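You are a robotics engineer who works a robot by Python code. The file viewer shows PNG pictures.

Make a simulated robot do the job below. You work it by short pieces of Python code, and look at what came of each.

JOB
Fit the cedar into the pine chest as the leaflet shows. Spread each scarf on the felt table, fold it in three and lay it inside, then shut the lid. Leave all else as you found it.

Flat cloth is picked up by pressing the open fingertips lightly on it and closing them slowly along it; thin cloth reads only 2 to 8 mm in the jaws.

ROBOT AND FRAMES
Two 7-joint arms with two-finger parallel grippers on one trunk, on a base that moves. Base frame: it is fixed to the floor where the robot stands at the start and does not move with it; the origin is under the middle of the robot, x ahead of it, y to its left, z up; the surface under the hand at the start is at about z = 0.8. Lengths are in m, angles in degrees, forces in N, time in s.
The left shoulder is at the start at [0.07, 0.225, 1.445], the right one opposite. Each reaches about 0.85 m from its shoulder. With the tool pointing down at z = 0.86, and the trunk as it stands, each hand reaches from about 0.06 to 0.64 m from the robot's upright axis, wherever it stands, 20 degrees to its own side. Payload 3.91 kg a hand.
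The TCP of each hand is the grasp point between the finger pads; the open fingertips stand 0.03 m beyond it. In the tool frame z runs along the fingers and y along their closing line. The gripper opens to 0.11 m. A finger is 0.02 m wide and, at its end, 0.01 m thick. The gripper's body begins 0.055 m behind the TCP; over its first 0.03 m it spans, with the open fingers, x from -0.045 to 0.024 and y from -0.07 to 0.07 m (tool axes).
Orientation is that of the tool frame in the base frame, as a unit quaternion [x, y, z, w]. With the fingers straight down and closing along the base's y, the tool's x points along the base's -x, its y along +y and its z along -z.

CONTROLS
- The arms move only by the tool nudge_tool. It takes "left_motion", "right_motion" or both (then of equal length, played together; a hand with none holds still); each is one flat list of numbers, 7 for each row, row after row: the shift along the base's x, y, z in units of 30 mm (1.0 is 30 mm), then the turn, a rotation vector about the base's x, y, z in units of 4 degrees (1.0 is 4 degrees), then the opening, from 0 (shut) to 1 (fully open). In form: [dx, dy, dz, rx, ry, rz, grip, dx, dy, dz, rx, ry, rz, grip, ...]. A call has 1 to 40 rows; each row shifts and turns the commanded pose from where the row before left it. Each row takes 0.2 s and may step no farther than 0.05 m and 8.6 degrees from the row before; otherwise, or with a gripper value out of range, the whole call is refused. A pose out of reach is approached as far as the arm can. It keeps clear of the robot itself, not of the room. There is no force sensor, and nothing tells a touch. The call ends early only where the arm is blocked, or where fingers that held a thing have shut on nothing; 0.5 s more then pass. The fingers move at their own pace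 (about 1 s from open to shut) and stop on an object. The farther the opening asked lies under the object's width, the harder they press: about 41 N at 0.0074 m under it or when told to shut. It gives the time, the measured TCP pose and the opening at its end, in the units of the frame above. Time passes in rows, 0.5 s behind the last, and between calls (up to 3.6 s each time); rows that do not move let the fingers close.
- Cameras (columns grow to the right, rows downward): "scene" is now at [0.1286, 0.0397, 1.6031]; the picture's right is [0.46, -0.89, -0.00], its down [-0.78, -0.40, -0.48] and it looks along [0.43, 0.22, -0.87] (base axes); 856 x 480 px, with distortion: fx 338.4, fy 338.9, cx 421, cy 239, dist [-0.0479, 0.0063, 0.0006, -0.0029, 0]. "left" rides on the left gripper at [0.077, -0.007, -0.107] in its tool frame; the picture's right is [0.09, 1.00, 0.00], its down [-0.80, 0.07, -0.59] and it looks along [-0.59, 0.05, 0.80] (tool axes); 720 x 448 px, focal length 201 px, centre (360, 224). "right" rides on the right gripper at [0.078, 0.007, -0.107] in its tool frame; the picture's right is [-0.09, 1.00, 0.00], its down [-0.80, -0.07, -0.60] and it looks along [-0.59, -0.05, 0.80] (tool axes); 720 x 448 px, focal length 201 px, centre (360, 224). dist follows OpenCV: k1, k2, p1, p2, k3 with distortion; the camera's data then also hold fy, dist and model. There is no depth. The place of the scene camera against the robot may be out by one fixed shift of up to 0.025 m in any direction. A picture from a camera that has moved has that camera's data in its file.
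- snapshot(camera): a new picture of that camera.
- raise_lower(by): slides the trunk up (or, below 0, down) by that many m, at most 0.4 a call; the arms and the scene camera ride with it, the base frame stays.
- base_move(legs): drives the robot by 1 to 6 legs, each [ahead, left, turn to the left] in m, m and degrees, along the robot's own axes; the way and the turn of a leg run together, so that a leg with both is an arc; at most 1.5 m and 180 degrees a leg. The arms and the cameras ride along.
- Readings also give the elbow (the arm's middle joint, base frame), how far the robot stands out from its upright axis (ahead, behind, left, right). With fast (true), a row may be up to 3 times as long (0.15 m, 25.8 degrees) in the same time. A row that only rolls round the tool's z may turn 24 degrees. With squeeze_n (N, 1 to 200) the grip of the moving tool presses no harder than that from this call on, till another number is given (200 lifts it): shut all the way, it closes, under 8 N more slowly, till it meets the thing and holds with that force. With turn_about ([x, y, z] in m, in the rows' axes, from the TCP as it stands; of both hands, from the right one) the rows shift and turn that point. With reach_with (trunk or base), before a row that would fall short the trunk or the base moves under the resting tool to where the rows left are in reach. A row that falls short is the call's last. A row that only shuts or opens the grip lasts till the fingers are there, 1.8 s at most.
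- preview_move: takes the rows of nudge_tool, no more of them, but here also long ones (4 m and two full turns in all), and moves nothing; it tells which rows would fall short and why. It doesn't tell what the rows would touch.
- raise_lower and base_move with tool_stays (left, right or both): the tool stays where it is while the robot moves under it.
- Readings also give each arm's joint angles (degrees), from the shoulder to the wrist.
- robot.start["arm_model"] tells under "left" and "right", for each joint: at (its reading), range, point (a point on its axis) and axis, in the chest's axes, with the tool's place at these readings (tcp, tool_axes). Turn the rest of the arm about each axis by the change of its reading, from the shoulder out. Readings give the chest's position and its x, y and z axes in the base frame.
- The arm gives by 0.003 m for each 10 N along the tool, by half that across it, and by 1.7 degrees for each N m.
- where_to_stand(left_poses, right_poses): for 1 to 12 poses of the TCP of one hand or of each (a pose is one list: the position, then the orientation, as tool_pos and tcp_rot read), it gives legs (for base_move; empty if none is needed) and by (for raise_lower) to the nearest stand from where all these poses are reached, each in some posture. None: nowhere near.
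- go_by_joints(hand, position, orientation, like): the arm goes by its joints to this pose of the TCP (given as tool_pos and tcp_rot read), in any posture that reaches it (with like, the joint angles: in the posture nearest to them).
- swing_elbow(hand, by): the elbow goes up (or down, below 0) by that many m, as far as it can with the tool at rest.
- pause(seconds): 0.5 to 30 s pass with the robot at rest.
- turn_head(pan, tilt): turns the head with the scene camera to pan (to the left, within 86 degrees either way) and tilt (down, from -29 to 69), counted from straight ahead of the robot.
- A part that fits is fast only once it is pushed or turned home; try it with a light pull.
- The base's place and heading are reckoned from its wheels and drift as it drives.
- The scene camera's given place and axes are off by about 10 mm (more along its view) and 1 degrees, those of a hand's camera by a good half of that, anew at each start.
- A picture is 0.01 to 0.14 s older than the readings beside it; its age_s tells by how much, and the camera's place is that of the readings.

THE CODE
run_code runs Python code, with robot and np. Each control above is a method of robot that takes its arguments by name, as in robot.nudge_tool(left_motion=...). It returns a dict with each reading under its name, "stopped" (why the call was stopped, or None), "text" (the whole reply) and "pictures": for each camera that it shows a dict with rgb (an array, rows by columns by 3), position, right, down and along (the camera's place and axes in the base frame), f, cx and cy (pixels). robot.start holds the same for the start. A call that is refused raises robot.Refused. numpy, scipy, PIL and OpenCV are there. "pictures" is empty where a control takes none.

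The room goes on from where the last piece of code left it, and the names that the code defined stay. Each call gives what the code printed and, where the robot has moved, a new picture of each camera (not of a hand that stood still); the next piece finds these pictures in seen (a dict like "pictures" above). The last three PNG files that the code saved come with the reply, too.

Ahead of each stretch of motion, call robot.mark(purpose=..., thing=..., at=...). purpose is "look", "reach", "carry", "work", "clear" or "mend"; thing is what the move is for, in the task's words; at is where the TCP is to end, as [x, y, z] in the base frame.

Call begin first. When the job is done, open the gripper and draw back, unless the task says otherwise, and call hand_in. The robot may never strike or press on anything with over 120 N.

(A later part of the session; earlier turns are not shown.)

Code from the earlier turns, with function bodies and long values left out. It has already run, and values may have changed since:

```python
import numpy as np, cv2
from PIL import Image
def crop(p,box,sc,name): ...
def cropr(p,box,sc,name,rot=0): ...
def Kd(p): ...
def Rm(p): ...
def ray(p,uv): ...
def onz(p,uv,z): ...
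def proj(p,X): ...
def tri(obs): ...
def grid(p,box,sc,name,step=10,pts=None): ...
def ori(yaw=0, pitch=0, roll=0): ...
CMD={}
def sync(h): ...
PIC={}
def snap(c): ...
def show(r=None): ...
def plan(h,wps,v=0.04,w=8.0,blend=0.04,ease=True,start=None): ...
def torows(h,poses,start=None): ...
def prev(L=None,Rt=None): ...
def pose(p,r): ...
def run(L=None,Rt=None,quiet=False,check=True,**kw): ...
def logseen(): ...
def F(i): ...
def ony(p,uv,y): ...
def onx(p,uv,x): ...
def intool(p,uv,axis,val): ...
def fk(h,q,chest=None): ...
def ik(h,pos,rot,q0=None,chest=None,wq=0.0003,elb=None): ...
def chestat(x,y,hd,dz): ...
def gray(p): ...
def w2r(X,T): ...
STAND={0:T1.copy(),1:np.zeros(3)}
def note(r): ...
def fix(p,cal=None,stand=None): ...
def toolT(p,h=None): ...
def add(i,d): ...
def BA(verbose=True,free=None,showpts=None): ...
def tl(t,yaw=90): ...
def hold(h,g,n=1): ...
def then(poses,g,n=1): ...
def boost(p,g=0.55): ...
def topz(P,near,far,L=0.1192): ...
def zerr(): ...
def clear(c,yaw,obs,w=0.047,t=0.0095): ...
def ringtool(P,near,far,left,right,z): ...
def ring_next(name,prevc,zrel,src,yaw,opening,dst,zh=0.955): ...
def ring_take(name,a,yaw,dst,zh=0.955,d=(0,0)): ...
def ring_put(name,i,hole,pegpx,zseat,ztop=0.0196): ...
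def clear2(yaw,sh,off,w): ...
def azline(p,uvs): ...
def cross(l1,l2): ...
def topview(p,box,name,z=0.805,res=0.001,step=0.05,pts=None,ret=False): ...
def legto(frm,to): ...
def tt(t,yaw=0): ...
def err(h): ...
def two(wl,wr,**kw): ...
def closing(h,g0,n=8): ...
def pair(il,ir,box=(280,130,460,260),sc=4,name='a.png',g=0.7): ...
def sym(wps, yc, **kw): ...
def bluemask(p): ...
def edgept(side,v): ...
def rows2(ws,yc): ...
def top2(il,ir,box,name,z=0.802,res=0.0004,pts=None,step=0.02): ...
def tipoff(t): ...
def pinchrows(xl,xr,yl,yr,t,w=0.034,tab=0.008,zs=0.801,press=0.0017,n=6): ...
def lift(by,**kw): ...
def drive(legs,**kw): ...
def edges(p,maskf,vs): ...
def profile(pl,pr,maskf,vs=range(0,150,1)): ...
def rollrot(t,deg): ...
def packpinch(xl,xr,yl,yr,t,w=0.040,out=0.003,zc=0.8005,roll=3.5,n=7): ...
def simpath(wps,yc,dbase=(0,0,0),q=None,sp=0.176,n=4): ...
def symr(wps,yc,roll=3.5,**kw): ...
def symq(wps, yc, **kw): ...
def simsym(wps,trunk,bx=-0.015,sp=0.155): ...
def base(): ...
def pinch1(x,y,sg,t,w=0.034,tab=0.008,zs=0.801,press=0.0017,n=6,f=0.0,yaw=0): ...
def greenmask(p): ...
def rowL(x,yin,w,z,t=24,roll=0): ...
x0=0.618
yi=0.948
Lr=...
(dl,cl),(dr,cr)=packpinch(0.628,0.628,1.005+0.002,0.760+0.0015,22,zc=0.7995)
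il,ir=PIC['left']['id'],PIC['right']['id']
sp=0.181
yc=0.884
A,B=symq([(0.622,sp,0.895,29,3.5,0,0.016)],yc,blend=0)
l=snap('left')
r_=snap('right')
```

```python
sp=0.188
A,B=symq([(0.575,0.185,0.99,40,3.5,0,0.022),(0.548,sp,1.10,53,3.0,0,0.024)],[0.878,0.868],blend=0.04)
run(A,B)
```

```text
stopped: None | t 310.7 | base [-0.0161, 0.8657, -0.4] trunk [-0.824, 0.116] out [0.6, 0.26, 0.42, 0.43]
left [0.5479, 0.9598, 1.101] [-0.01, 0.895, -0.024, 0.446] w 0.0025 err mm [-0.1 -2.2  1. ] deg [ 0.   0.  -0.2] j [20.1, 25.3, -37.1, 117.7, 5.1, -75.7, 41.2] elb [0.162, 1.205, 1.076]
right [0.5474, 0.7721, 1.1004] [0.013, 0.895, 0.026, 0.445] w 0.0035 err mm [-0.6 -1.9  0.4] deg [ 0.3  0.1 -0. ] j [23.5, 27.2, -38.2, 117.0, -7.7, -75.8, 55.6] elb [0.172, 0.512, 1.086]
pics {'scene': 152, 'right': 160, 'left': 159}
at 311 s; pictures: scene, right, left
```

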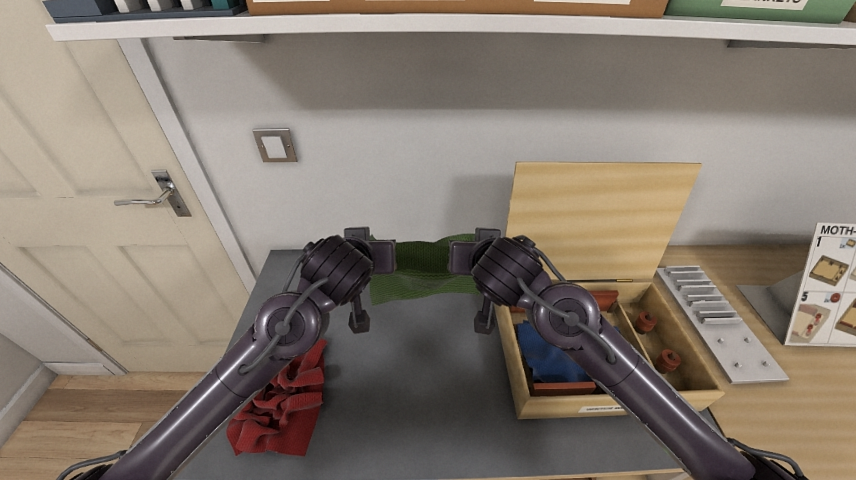

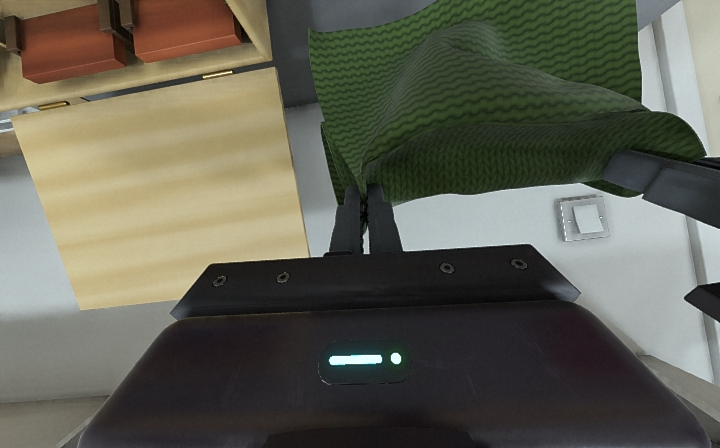

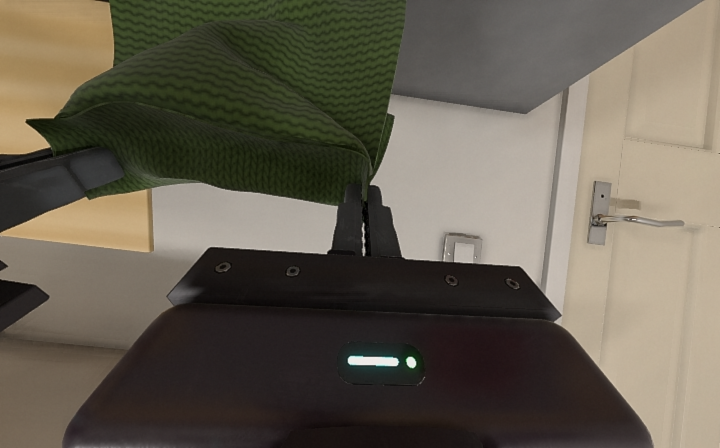

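```python
s=snap('scene'); l=snap('left'); r_=snap('right')
Image.fromarray(np.vstack([cv2.resize(np.ascontiguousarray(boost(l,0.55)['rgb'][0:230,10:450]),None,fx=3,fy=3,interpolation=cv2.INTER_CUBIC),cv2.resize(np.ascontiguousarray(boost(r_,0.55)['rgb'][0:230,280:720]),None,fx=3,fy=3,interpolation=cv2.INTER_CUBIC)])).save('lr.png')
grid(boost(F('scene'),0.6),(340,220,510,320),8,'a.png',10)
```

```text
at 312 s; pictures: lr.png, a.png
```

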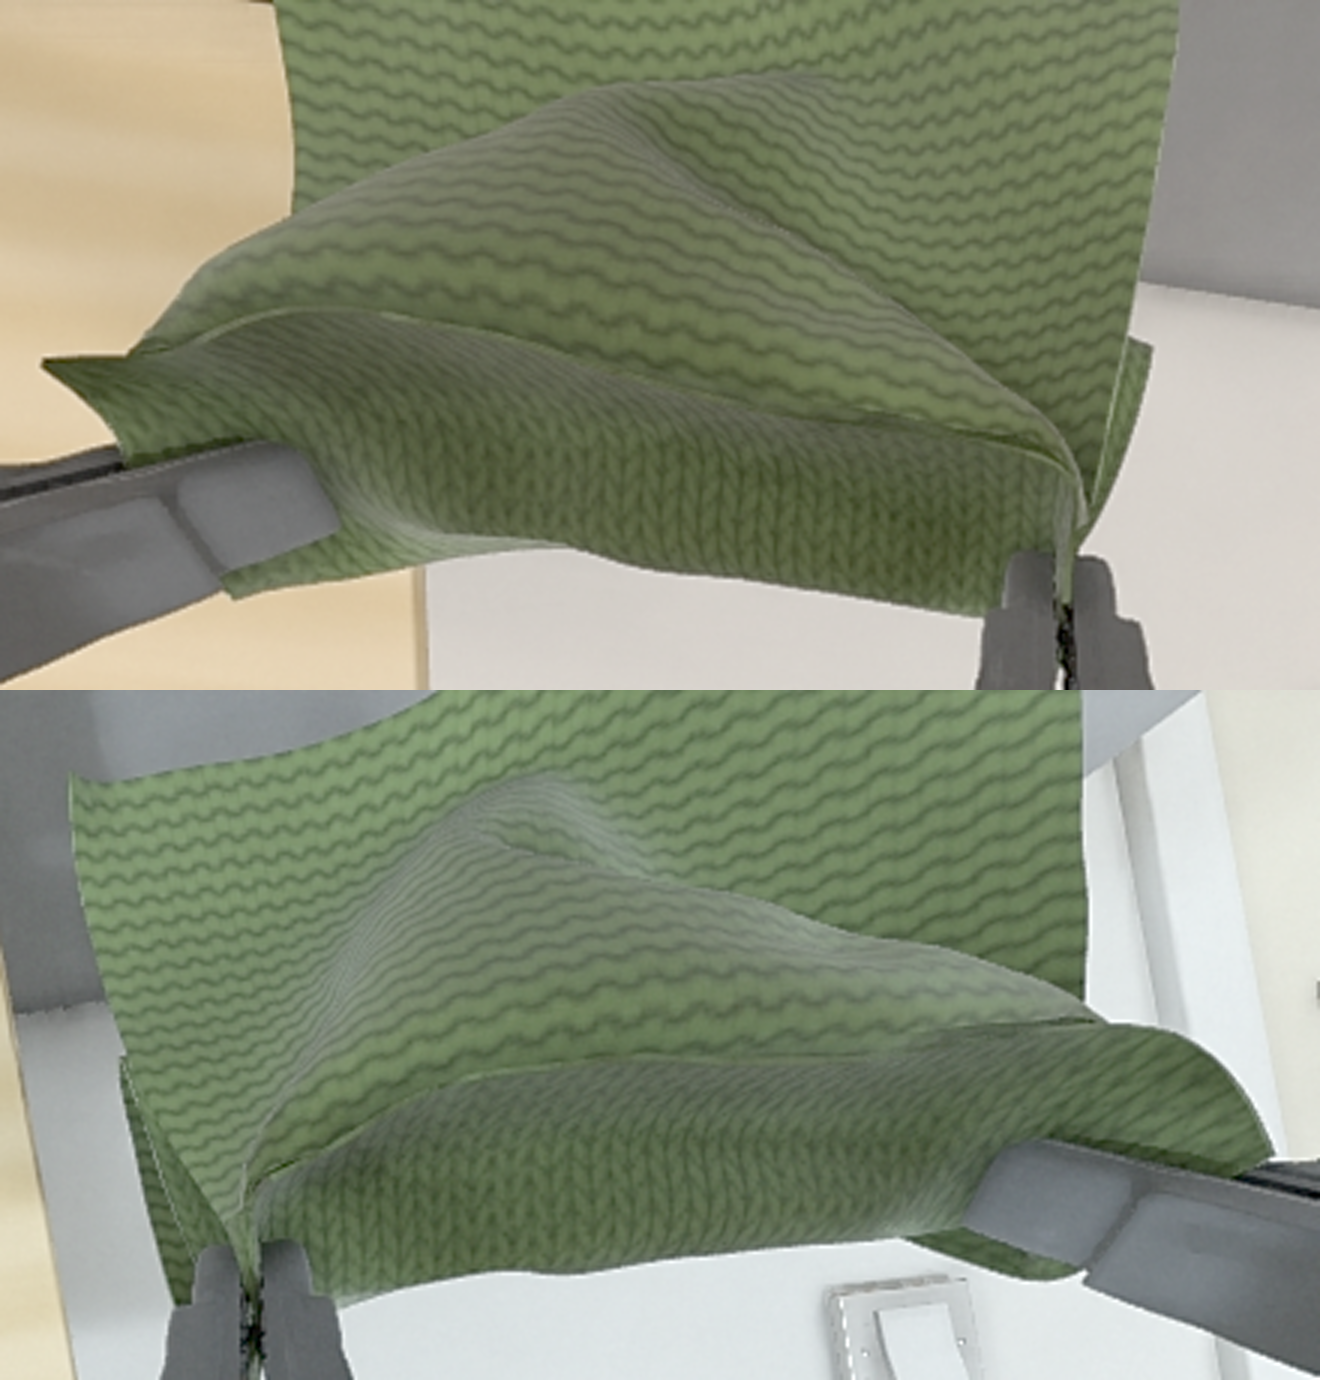

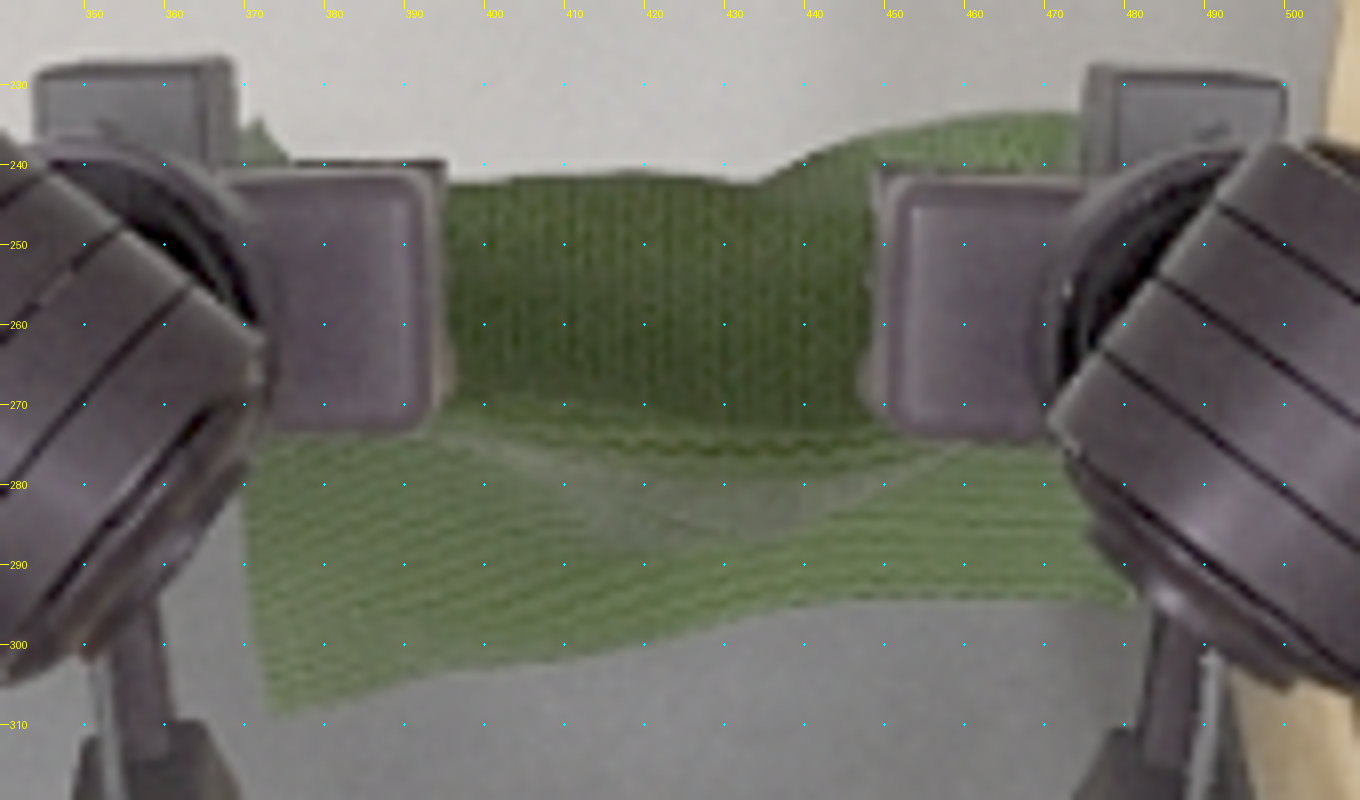

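```python
il,ir=PIC['left']['id'],PIC['right']['id']
pl,pr=F(il),F(ir)
def L3(u,v): return (u/3+10,v/3)
def R3(u,v): return (u/3+280,(v-690)/3)
print('cowl tip',tri([(pl,L3(625,100)),(pr,R3(470,830))]))
print('top edge a',tri([(pl,L3(330,310)),(pr,R3(500,1072))]))
print('bottom left corner',onx(F('scene'),(373,309),0.56),onx(F('scene'),(373,309),0.58))
print('bottom right corner',tri([(F('scene'),(480,295)),(pr,R3(72,775))]))
print('tips',[np.round(CMD[h][0]+CMD[h][1].apply([0,0,0.03]),3) for h in('left','right')])
# dense stereo on the two hand pictures, rectified to a common view
def rect(p,Rr,f=260,W=760,H=420,cx=380,cy=330):
    u,v=np.meshgrid(np.arange(W),np.arange(H)); d=np.stack([(u-cx)/f,(v-cy)/f,np.ones_like(u,float)],-1)@Rr.T
    Xc=d@Rm(p); K,_=Kd(p)
    return cv2.remap(np.ascontiguousarray(boost(p,0.55)['rgb']),(K[0,0]*Xc[...,0]/Xc[...,2]+K[0,2]).astype(np.float32),(K[1,1]*Xc[...,1]/Xc[...,2]+K[1,2]).astype(np.float32),cv2.INTER_CUBIC)
ex=pl['position']-pr['position']; Bs=np.linalg.norm(ex); ex/=Bs
ez=np.array(pl['along'])+np.array(pr['along']); ez-=ex*(ez@ex); ez/=np.linalg.norm(ez); ey=np.cross(ez,ex); Rr=np.c_[ex,ey,ez]
a=rect(pr,Rr,cx=160,W=620); b=rect(pl,Rr,cx=460,W=620)
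Image.fromarray(np.hstack([a,b])).resize((1860,630)).save('a.png'); print(Bs)
```

```text
cowl tip (array([0.5721, 0.8415, 0.9787]), [0.00046549472816689977, 0.0004654947281667916])
top edge a (array([0.535 , 0.8246, 1.0565]), [0.00023915997380079176, 0.00023915997380067976])
bottom left corner [0.56   0.9697 0.9153] [0.58   0.9746 0.8879]
bottom right corner (array([0.5836, 0.7409, 0.9332]), [0.00036738727132229086, 0.00036738727132251036])
tips [array([0.572, 0.961, 1.082]), array([0.572, 0.775, 1.082])]
0.17707202600909058
at 312 s; pictures: a.png
```

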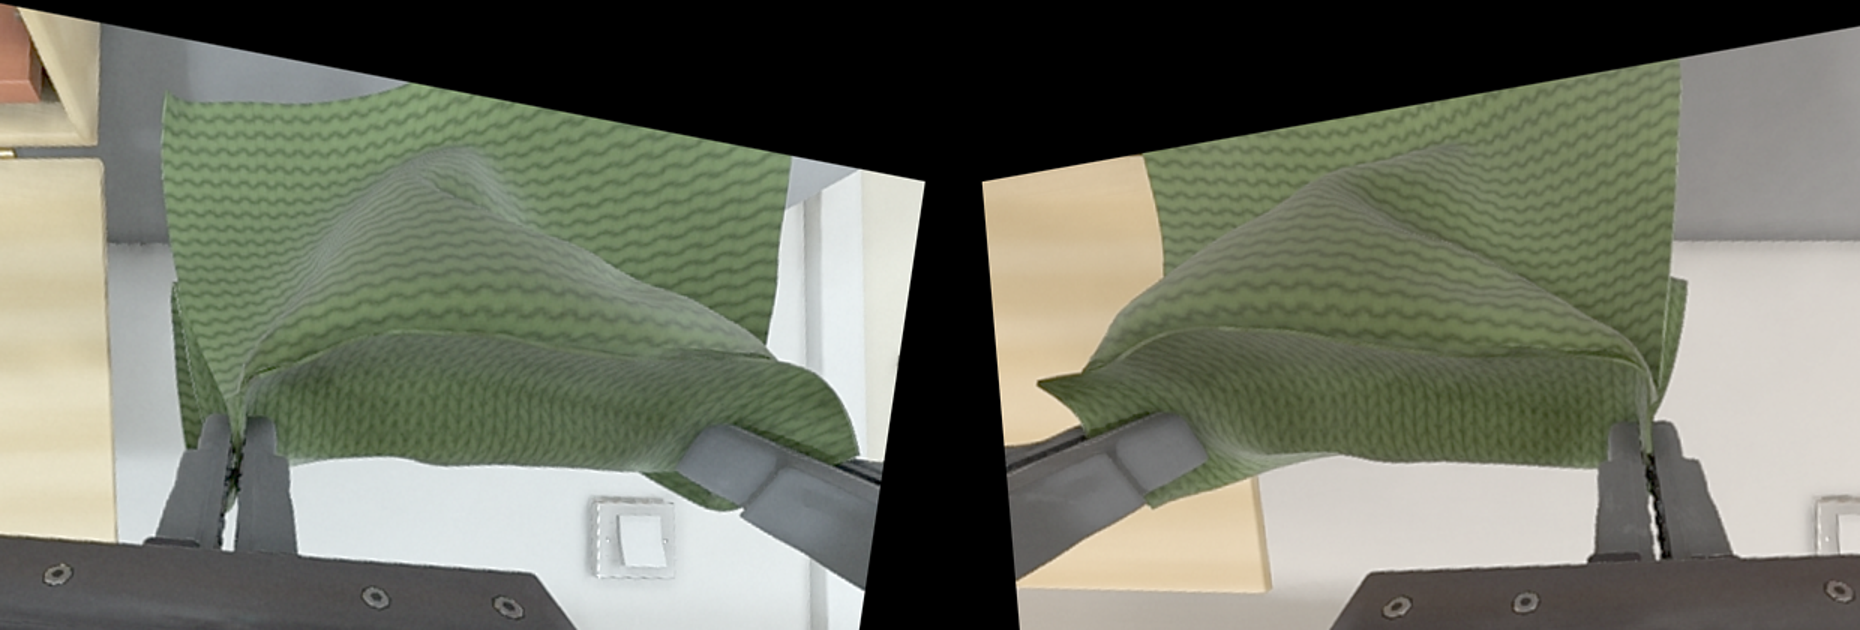

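```python
leg=legto(base(),(-0.016,0.524,0.0)); print(leg)
drive([leg]); STAND[7]=np.zeros(3); CUR=7
```

```text
[0.0012927576046537698, -0.34169826309605766, 0.4]
stopped: None | t 314.6 | base [-0.0181, 0.5307, 0.7] trunk [-0.825, 0.115] out [0.6, 0.26, 0.42, 0.43]
left [0.5482, 0.6297, 1.1007] [-0.015, 0.895, -0.022, 0.446] w 0.0025 err mm [0. 0. 0.] deg [0. 0. 0.] j [20.1, 25.3, -37.1, 117.7, 5.1, -75.7, 41.2] elb [0.159, 0.872, 1.076]
right [0.5493, 0.4421, 1.1004] [0.008, 0.895, 0.029, 0.445] w 0.0035 err mm [0. 0. 0.] deg [0. 0. 0.] j [23.4, 27.2, -38.2, 117.1, -7.7, -75.9, 55.6] elb [0.177, 0.178, 1.086]
pics {'scene': 161, 'right': 163, 'left': 162}
at 315 s; pictures: scene, right, left
```

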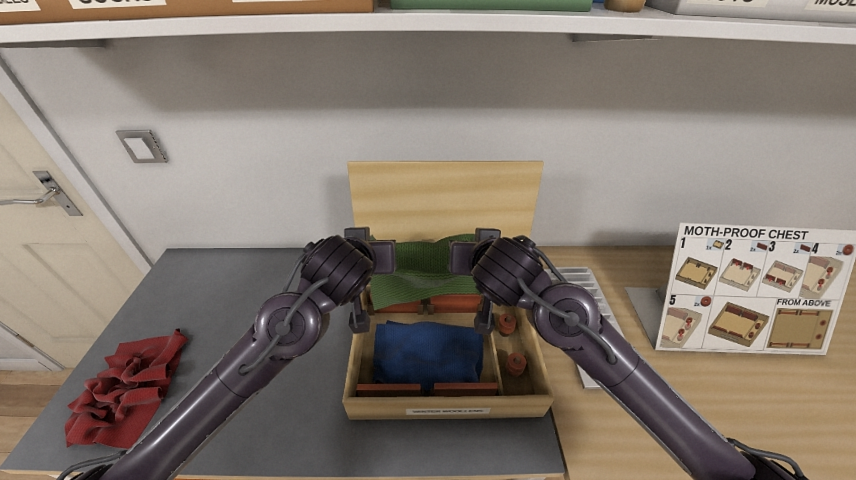

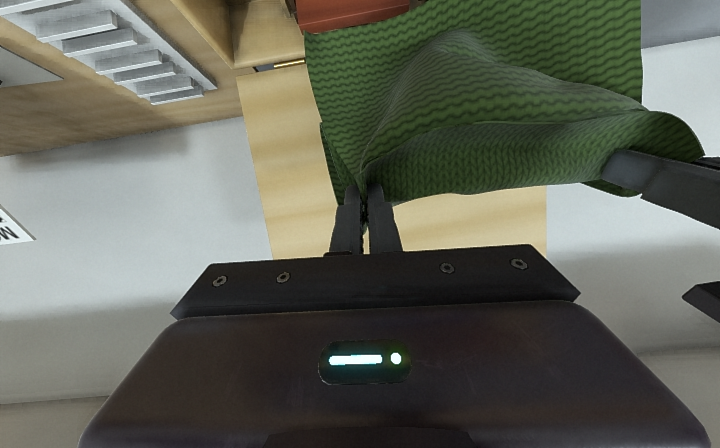

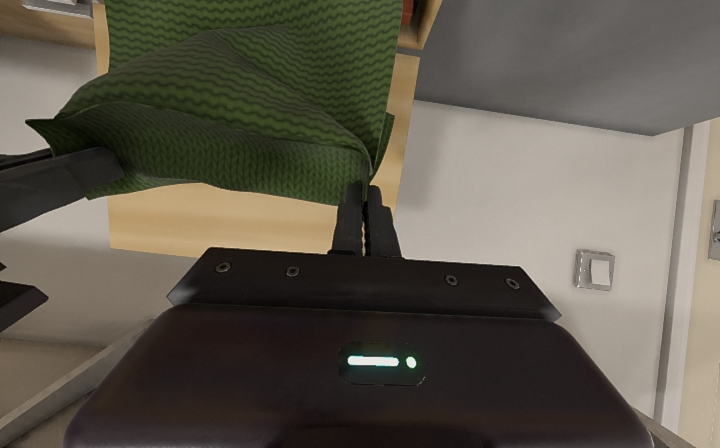

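```python
s=snap('scene'); l=snap('left'); r_=snap('right')
topview(boost(F('scene'),0.7),(0.35,0.68,0.26,0.72),'a.png',z=0.808,res=0.0005,step=0.02)
topview(boost(F('scene'),0.7),(0.35,0.68,0.26,0.72),'b.png',z=0.885,res=0.0005,step=0.02)
```

```text
at 315 s; pictures: a.png, b.png
```

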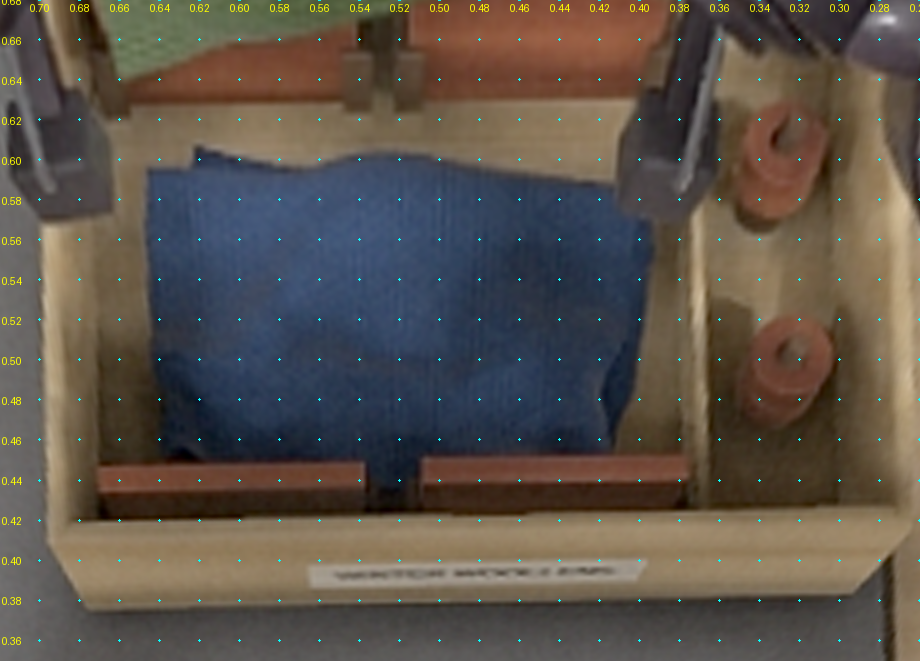

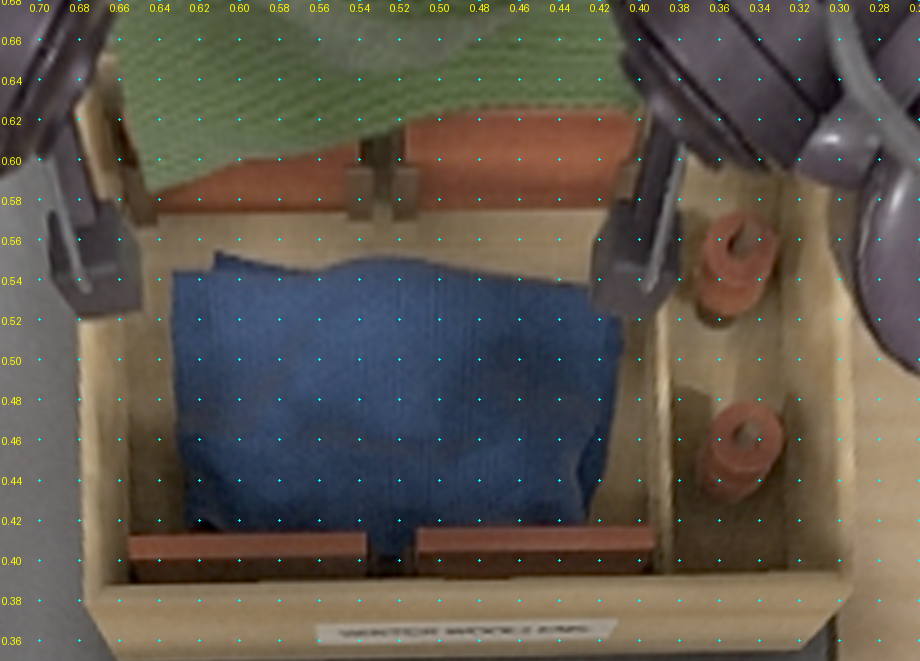

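```python
CMD['left'][2]=0;CMD['right'][2]=0
sp=0.191; yc=0.529
A,B=symq([(0.558,0.189,1.035,42,2,0,0.022),(0.592,0.190,1.002,33,1,0,0.018),(0.590,sp,0.980,30,0,0,0.014),(0.536,sp,0.926,23,0,0,0.018),(0.486,sp,0.876,17,0,0,0.018),(0.466,sp,0.855,15,0,0,0.012)],[0.533]+[yc]*5,blend=0.02)
print(len(A),prev(A,B))
robot.mark(purpose='carry',thing='folded green scarf into the pine chest',at=[0.466,yc+sp/2,0.855])
run(A,B)
s=snap('scene')
topview(boost(F('scene'),0.7),(0.35,0.68,0.26,0.72),'a.png',z=0.82,res=0.0005,step=0.02)
```

```text
19 every row is in reach
stopped: None | t 319.6 | base [-0.018, 0.5306, 0.7] trunk [-0.825, 0.115] out [0.51, 0.26, 0.32, 0.33]
left [0.4653, 0.6245, 0.8561] [-0.001, 0.991, -0.002, 0.134] w 0.0025 err mm [-0.7  0.   1.1] deg [-0.2 -0.4  0.1] j [3.5, 6.4, -24.4, 94.1, -6.7, -80.3, 31.5] elb [0.086, 0.779, 1.033]
right [0.4653, 0.4344, 0.8552] [-0.002, 0.991, 0.003, 0.132] w 0.0035 err mm [-0.7  0.9  0.2] deg [ 0.3 -0.2  0.3] j [4.6, 8.2, -23.1, 93.8, -20.0, -79.9, 44.2] elb [0.096, 0.269, 1.034]
pics {'scene': 164, 'right': 166, 'left': 165}
at 320 s; pictures: scene, right, left, a.png
```

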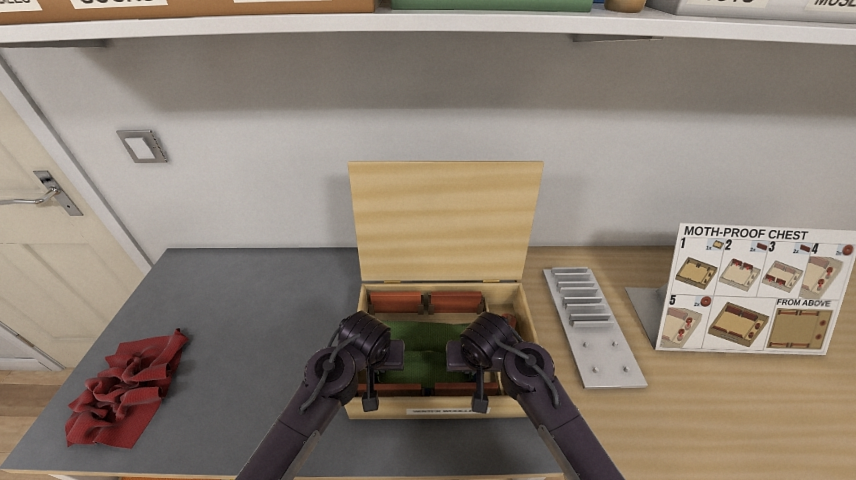

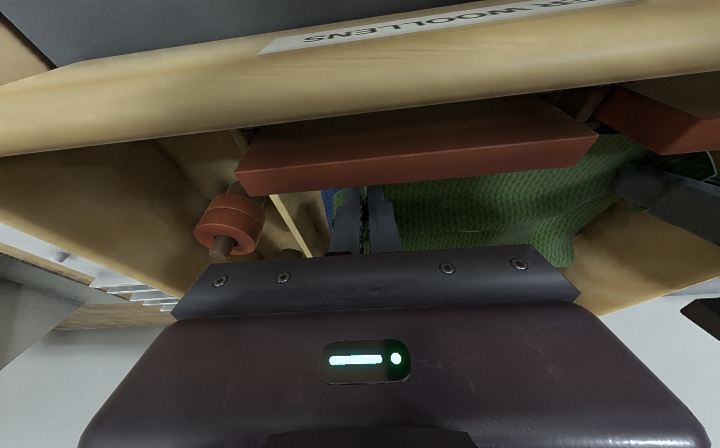

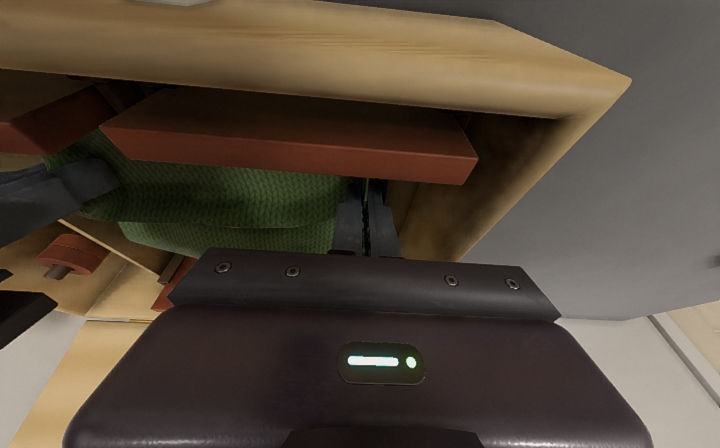

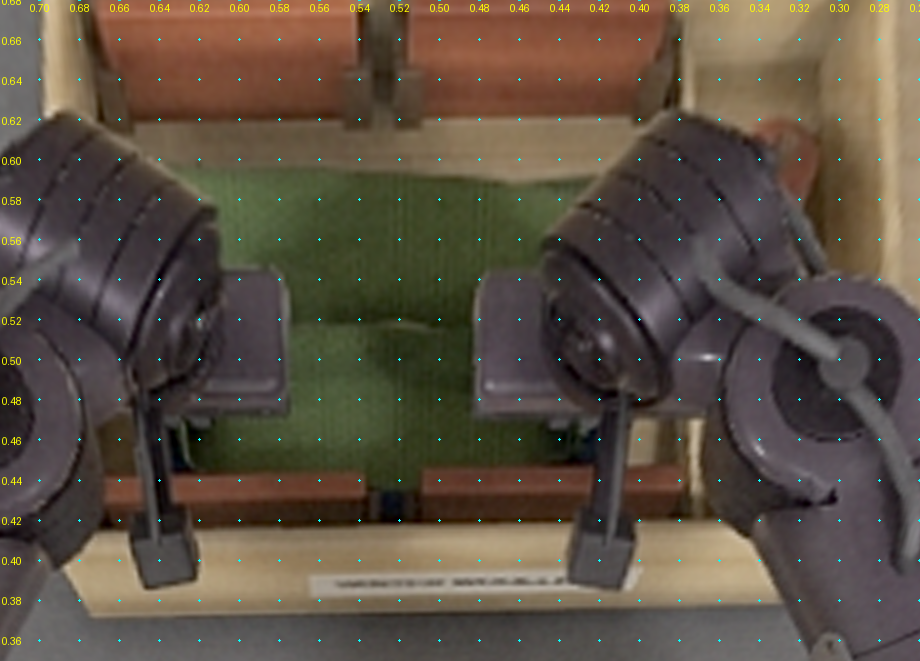

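```python
x0=0.457
ws=[(0.462,sp,0.853,15,0),(x0,sp,0.850,15,0),(x0,sp,0.8485,15,0)]
for k in range(1,5):
    w=0.026*k/4; ws.append((x0,sp+max(w-0.003,0),0.8485,15,w))
s2=sp+0.023
ws+=[(x0,s2,0.8485,15,0.026),(x0,s2,0.856,15,0.026),(x0+0.001,s2,0.872,16,0.026),(x0+0.003,s2,0.896,19,0.026),(x0+0.006,s2+0.004,0.92,23,0.028),(x0+0.009,s2+0.015,0.942,27,0.032),(x0+0.011,0.245,0.955,30,0.036)]
A,B=rows2(ws,yc)
robot.mark(purpose='clear',thing='green scarf in the chest',at=[x0+0.011,yc+0.1225,0.955])
run(A,B)
s=snap('scene'); l=snap('left'); r_=snap('right')
il,ir=PIC['left']['id'],PIC['right']['id']
top2(il,ir,(0.40,0.64,0.36,0.69),'a.png',z=0.82,res=0.0004)
```

```text
stopped: None | t 323.5 | base [-0.018, 0.5306, 0.7] trunk [-0.825, 0.115] out [0.51, 0.26, 0.38, 0.38]
left [0.467, 0.6513, 0.9553] [0.001, 0.965, 0.0, 0.261] w 0.0355 err mm [-1.  -0.2  0.3] deg [ 0.  -0.3 -0.1] j [0.2, 17.4, -26.4, 114.4, -3.5, -79.9, 34.4] elb [0.0689, 0.835, 1.041]
right [0.4675, 0.4065, 0.9549] [-0.002, 0.966, 0.001, 0.259] w 0.036 err mm [-0.5 -0.  -0.1] deg [ 0.1 -0.   0.3] j [0.8, 18.3, -23.7, 114.4, -17.4, -79.9, 46.7] elb [0.076, 0.217, 1.043]
pics {'scene': 167, 'right': 166, 'left': 165}
at 324 s; pictures: scene, right, left, a.png
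```

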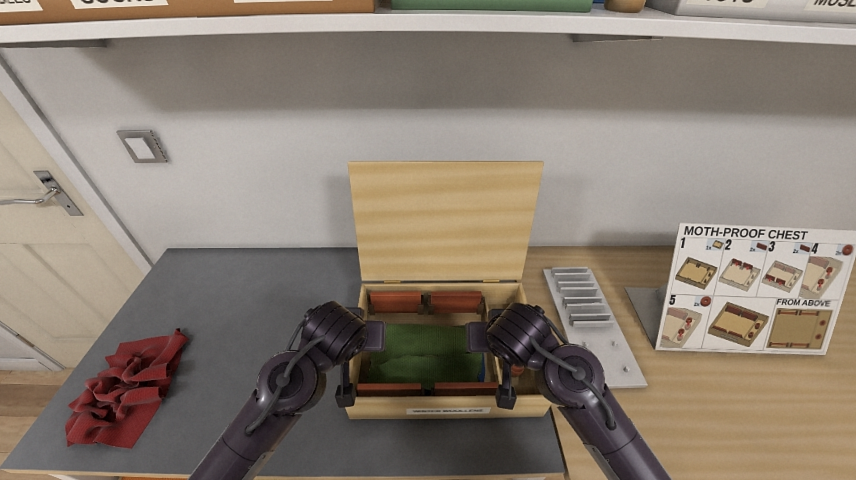

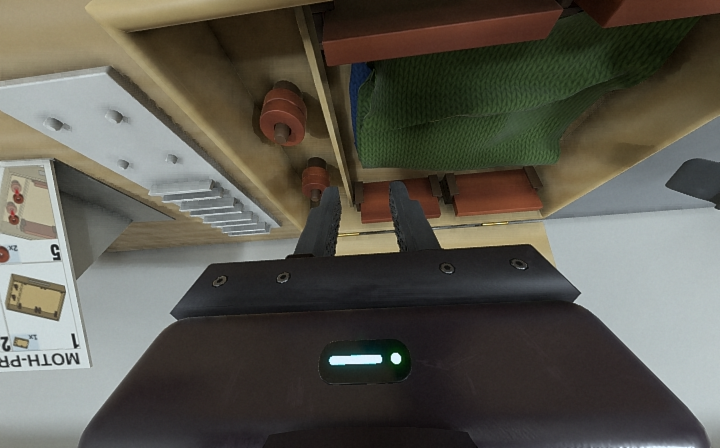

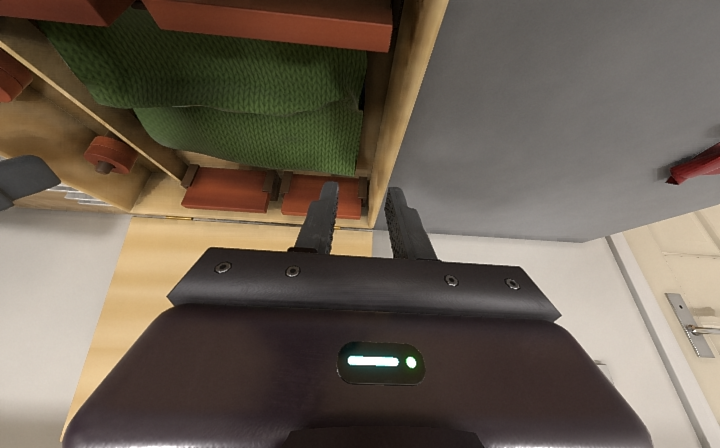

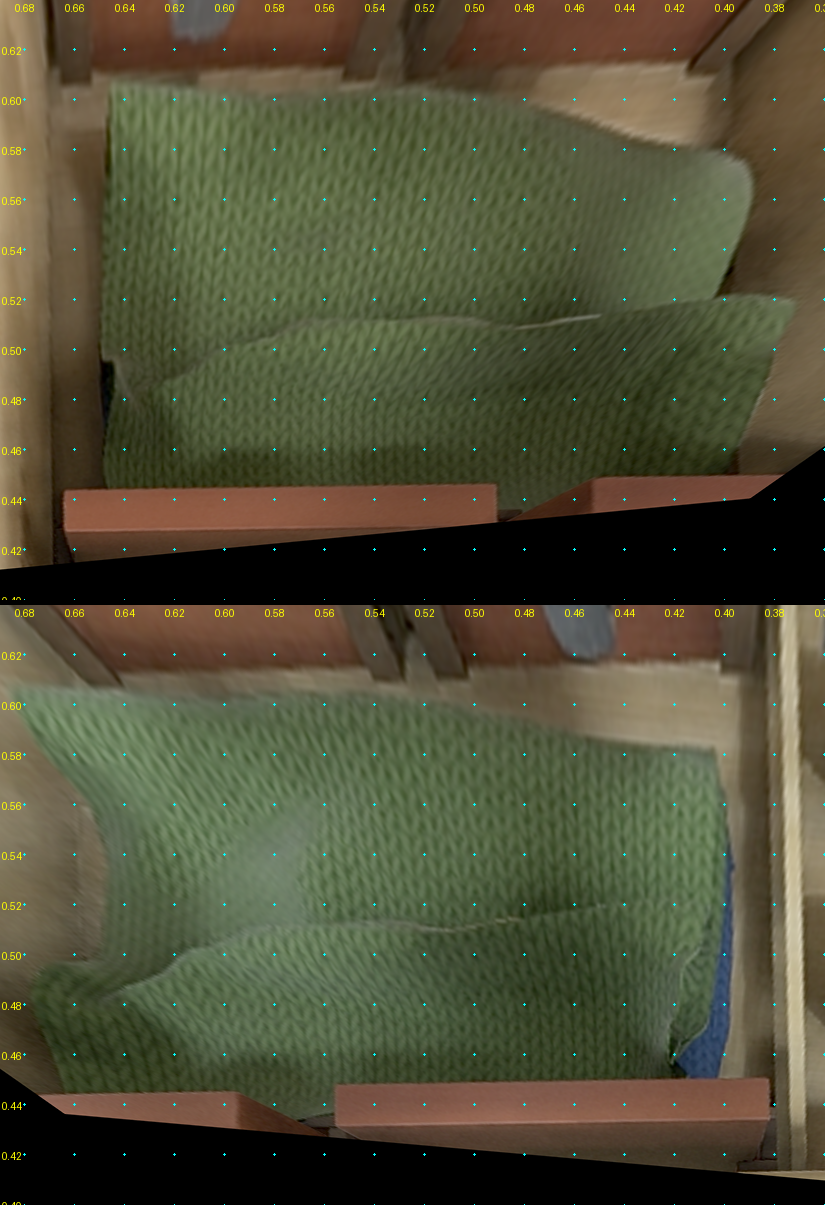

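```python
pl,pr=F(il),F(ir)
Image.fromarray(np.vstack([cv2.resize(np.ascontiguousarray(boost(l,0.5)['rgb'][0:190,30:400]),None,fx=3.6,fy=3.6,interpolation=cv2.INTER_CUBIC),cv2.resize(np.ascontiguousarray(boost(r_,0.5)['rgb'][0:190,330:700]),None,fx=3.6,fy=3.6,interpolation=cv2.INTER_CUBIC)])).save('lr.png')
def sweep(pl,pr,box,zs,res=0.001,win=15):
    best=None
    for z in zs:
        a=cv2.cvtColor(topview(boost(pl,0.5),box,None,z=z,res=res,ret=True),cv2.COLOR_RGB2GRAY).astype(np.float32); b=cv2.cvtColor(topview(boost(pr,0.5),box,None,z=z,res=res,ret=True),cv2.COLOR_RGB2GRAY).astype(np.float32)
        a-=cv2.GaussianBlur(a,(0,0),4); b-=cv2.GaussianBlur(b,(0,0),4)
        k=(2*win+1,win)
        n=cv2.blur(a*b,k)/np.sqrt(cv2.blur(a*a,k)*cv2.blur(b*b,k)+1e-3)
        if best is None: best=n; Z=np.full(n.shape,z)
        else: m=n>best; best=np.where(m,n,best); Z[m]=z
    return Z,best
Z,Bn=sweep(pl,pr,(0.43,0.62,0.39,0.66),np.arange(0.808,0.86,0.0005),win=9)
im=cv2.applyColorMap(np.clip((Z-0.808)/0.05*255,0,255).astype(np.uint8),cv2.COLORMAP_JET)[...,::-1].copy(); im[Bn<0.35]=0
Image.fromarray(cv2.resize(im,None,fx=4,fy=4,interpolation=cv2.INTER_NEAREST)).save('a.png')
for y in(0.60,0.56,0.52,0.48,0.44):
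    j=int((0.66-y)/0.001); print(y,[ (round(0.62-i*0.001,3),round(float(Z[i,j]),3)) for i in range(20,185,12)])
```

```text
0.6 [(0.6, 0.834), (0.588, 0.842), (0.576, 0.851), (0.564, 0.859), (0.552, 0.858), (0.54, 0.823), (0.528, 0.818), (0.516, 0.828), (0.504, 0.834), (0.492, 0.85), (0.48, 0.814), (0.468, 0.811), (0.456, 0.816), (0.444, 0.83)]
0.56 [(0.6, 0.834), (0.588, 0.844), (0.576, 0.83), (0.564, 0.812), (0.552, 0.818), (0.54, 0.825), (0.528, 0.821), (0.516, 0.813), (0.504, 0.829), (0.492, 0.837), (0.48, 0.81), (0.468, 0.817), (0.456, 0.816), (0.444, 0.839)]
0.52 [(0.6, 0.82), (0.588, 0.824), (0.576, 0.831), (0.564, 0.826), (0.552, 0.82), (0.54, 0.816), (0.528, 0.81), (0.516, 0.825), (0.504, 0.831), (0.492, 0.845), (0.48, 0.818), (0.468, 0.816), (0.456, 0.815), (0.444, 0.815)]
0.48 [(0.6, 0.835), (0.588, 0.844), (0.576, 0.843), (0.564, 0.811), (0.552, 0.82), (0.54, 0.815), (0.528, 0.82), (0.516, 0.827), (0.504, 0.818), (0.492, 0.845), (0.48, 0.823), (0.468, 0.816), (0.456, 0.823), (0.444, 0.812)]
0.44 [(0.6, 0.826), (0.588, 0.823), (0.576, 0.823), (0.564, 0.842), (0.552, 0.835), (0.54, 0.841), (0.528, 0.837), (0.516, 0.843), (0.504, 0.836), (0.492, 0.854), (0.48, 0.812), (0.468, 0.819), (0.456, 0.817), (0.444, 0.822)]
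at 324 s; pictures: lr.png, a.png
```

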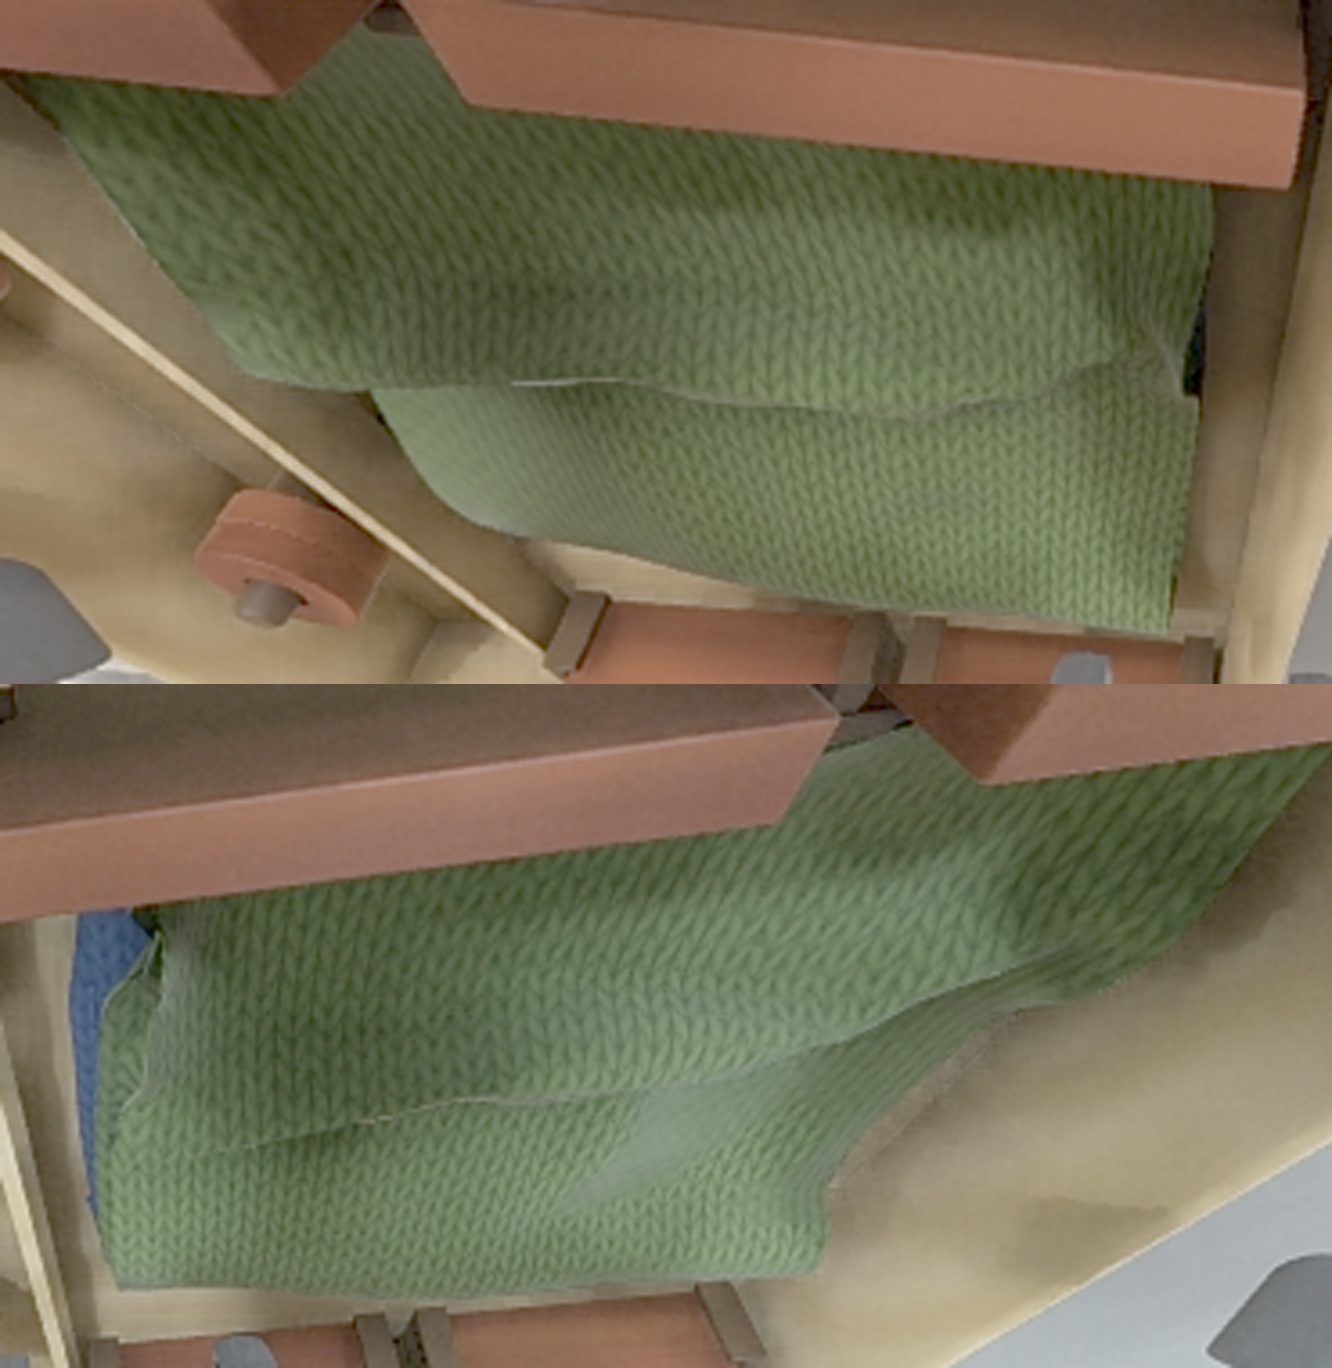

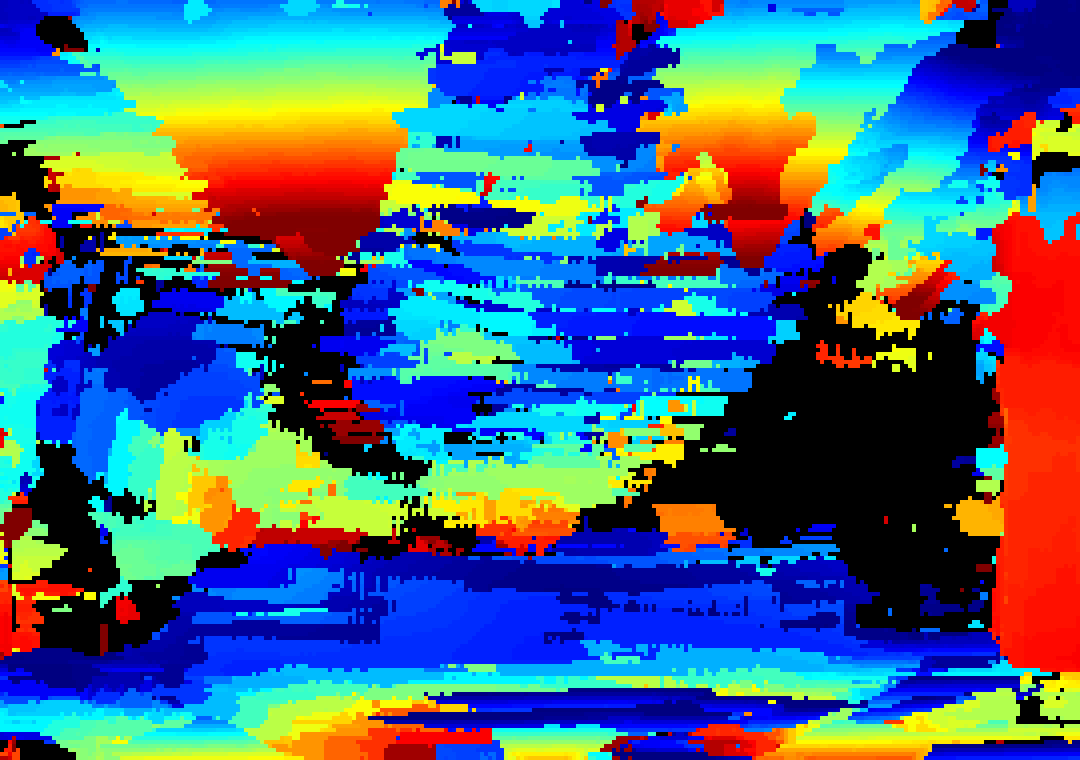

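```python
leg=legto(base(),(-0.024,1.150,0.3)); print(leg)
robot.mark(purpose='reach',thing='red scarf: near corners',at=[0.32,1.20,0.90])
drive([leg]); STAND[8]=np.zeros(3); CUR=8
s=snap('scene')
topview(boost(F('scene'),0.7),(0.26,0.62,1.0,1.34),'b.png',z=0.803,res=0.0004,step=0.02)
```

```text
[-0.0005945566581110203, 0.619430032286026, -0.39999999999999997]
stopped: None | t 327.4 | base [-0.0212, 1.1576, 1.0] trunk [-0.825, 0.115] out [0.51, 0.26, 0.38, 0.38]
left [0.4632, 1.2809, 0.9553] [-0.004, 0.965, 0.002, 0.26] w 0.0355 err mm [0. 0. 0.] deg [0. 0. 0.] j [0.2, 17.3, -26.2, 114.3, -3.6, -79.8, 34.2] elb [0.063, 1.461, 1.041]
right [0.465, 1.0355, 0.9547] [-0.006, 0.966, 0.002, 0.259] w 0.036 err mm [0. 0. 0.] deg [0. 0. 0.] j [0.8, 18.3, -23.7, 114.4, -17.4, -79.9, 46.7] elb [0.075, 0.844, 1.043]
pics {'scene': 168, 'right': 170, 'left': 169}
at 327 s; pictures: scene, right, left, b.png
```

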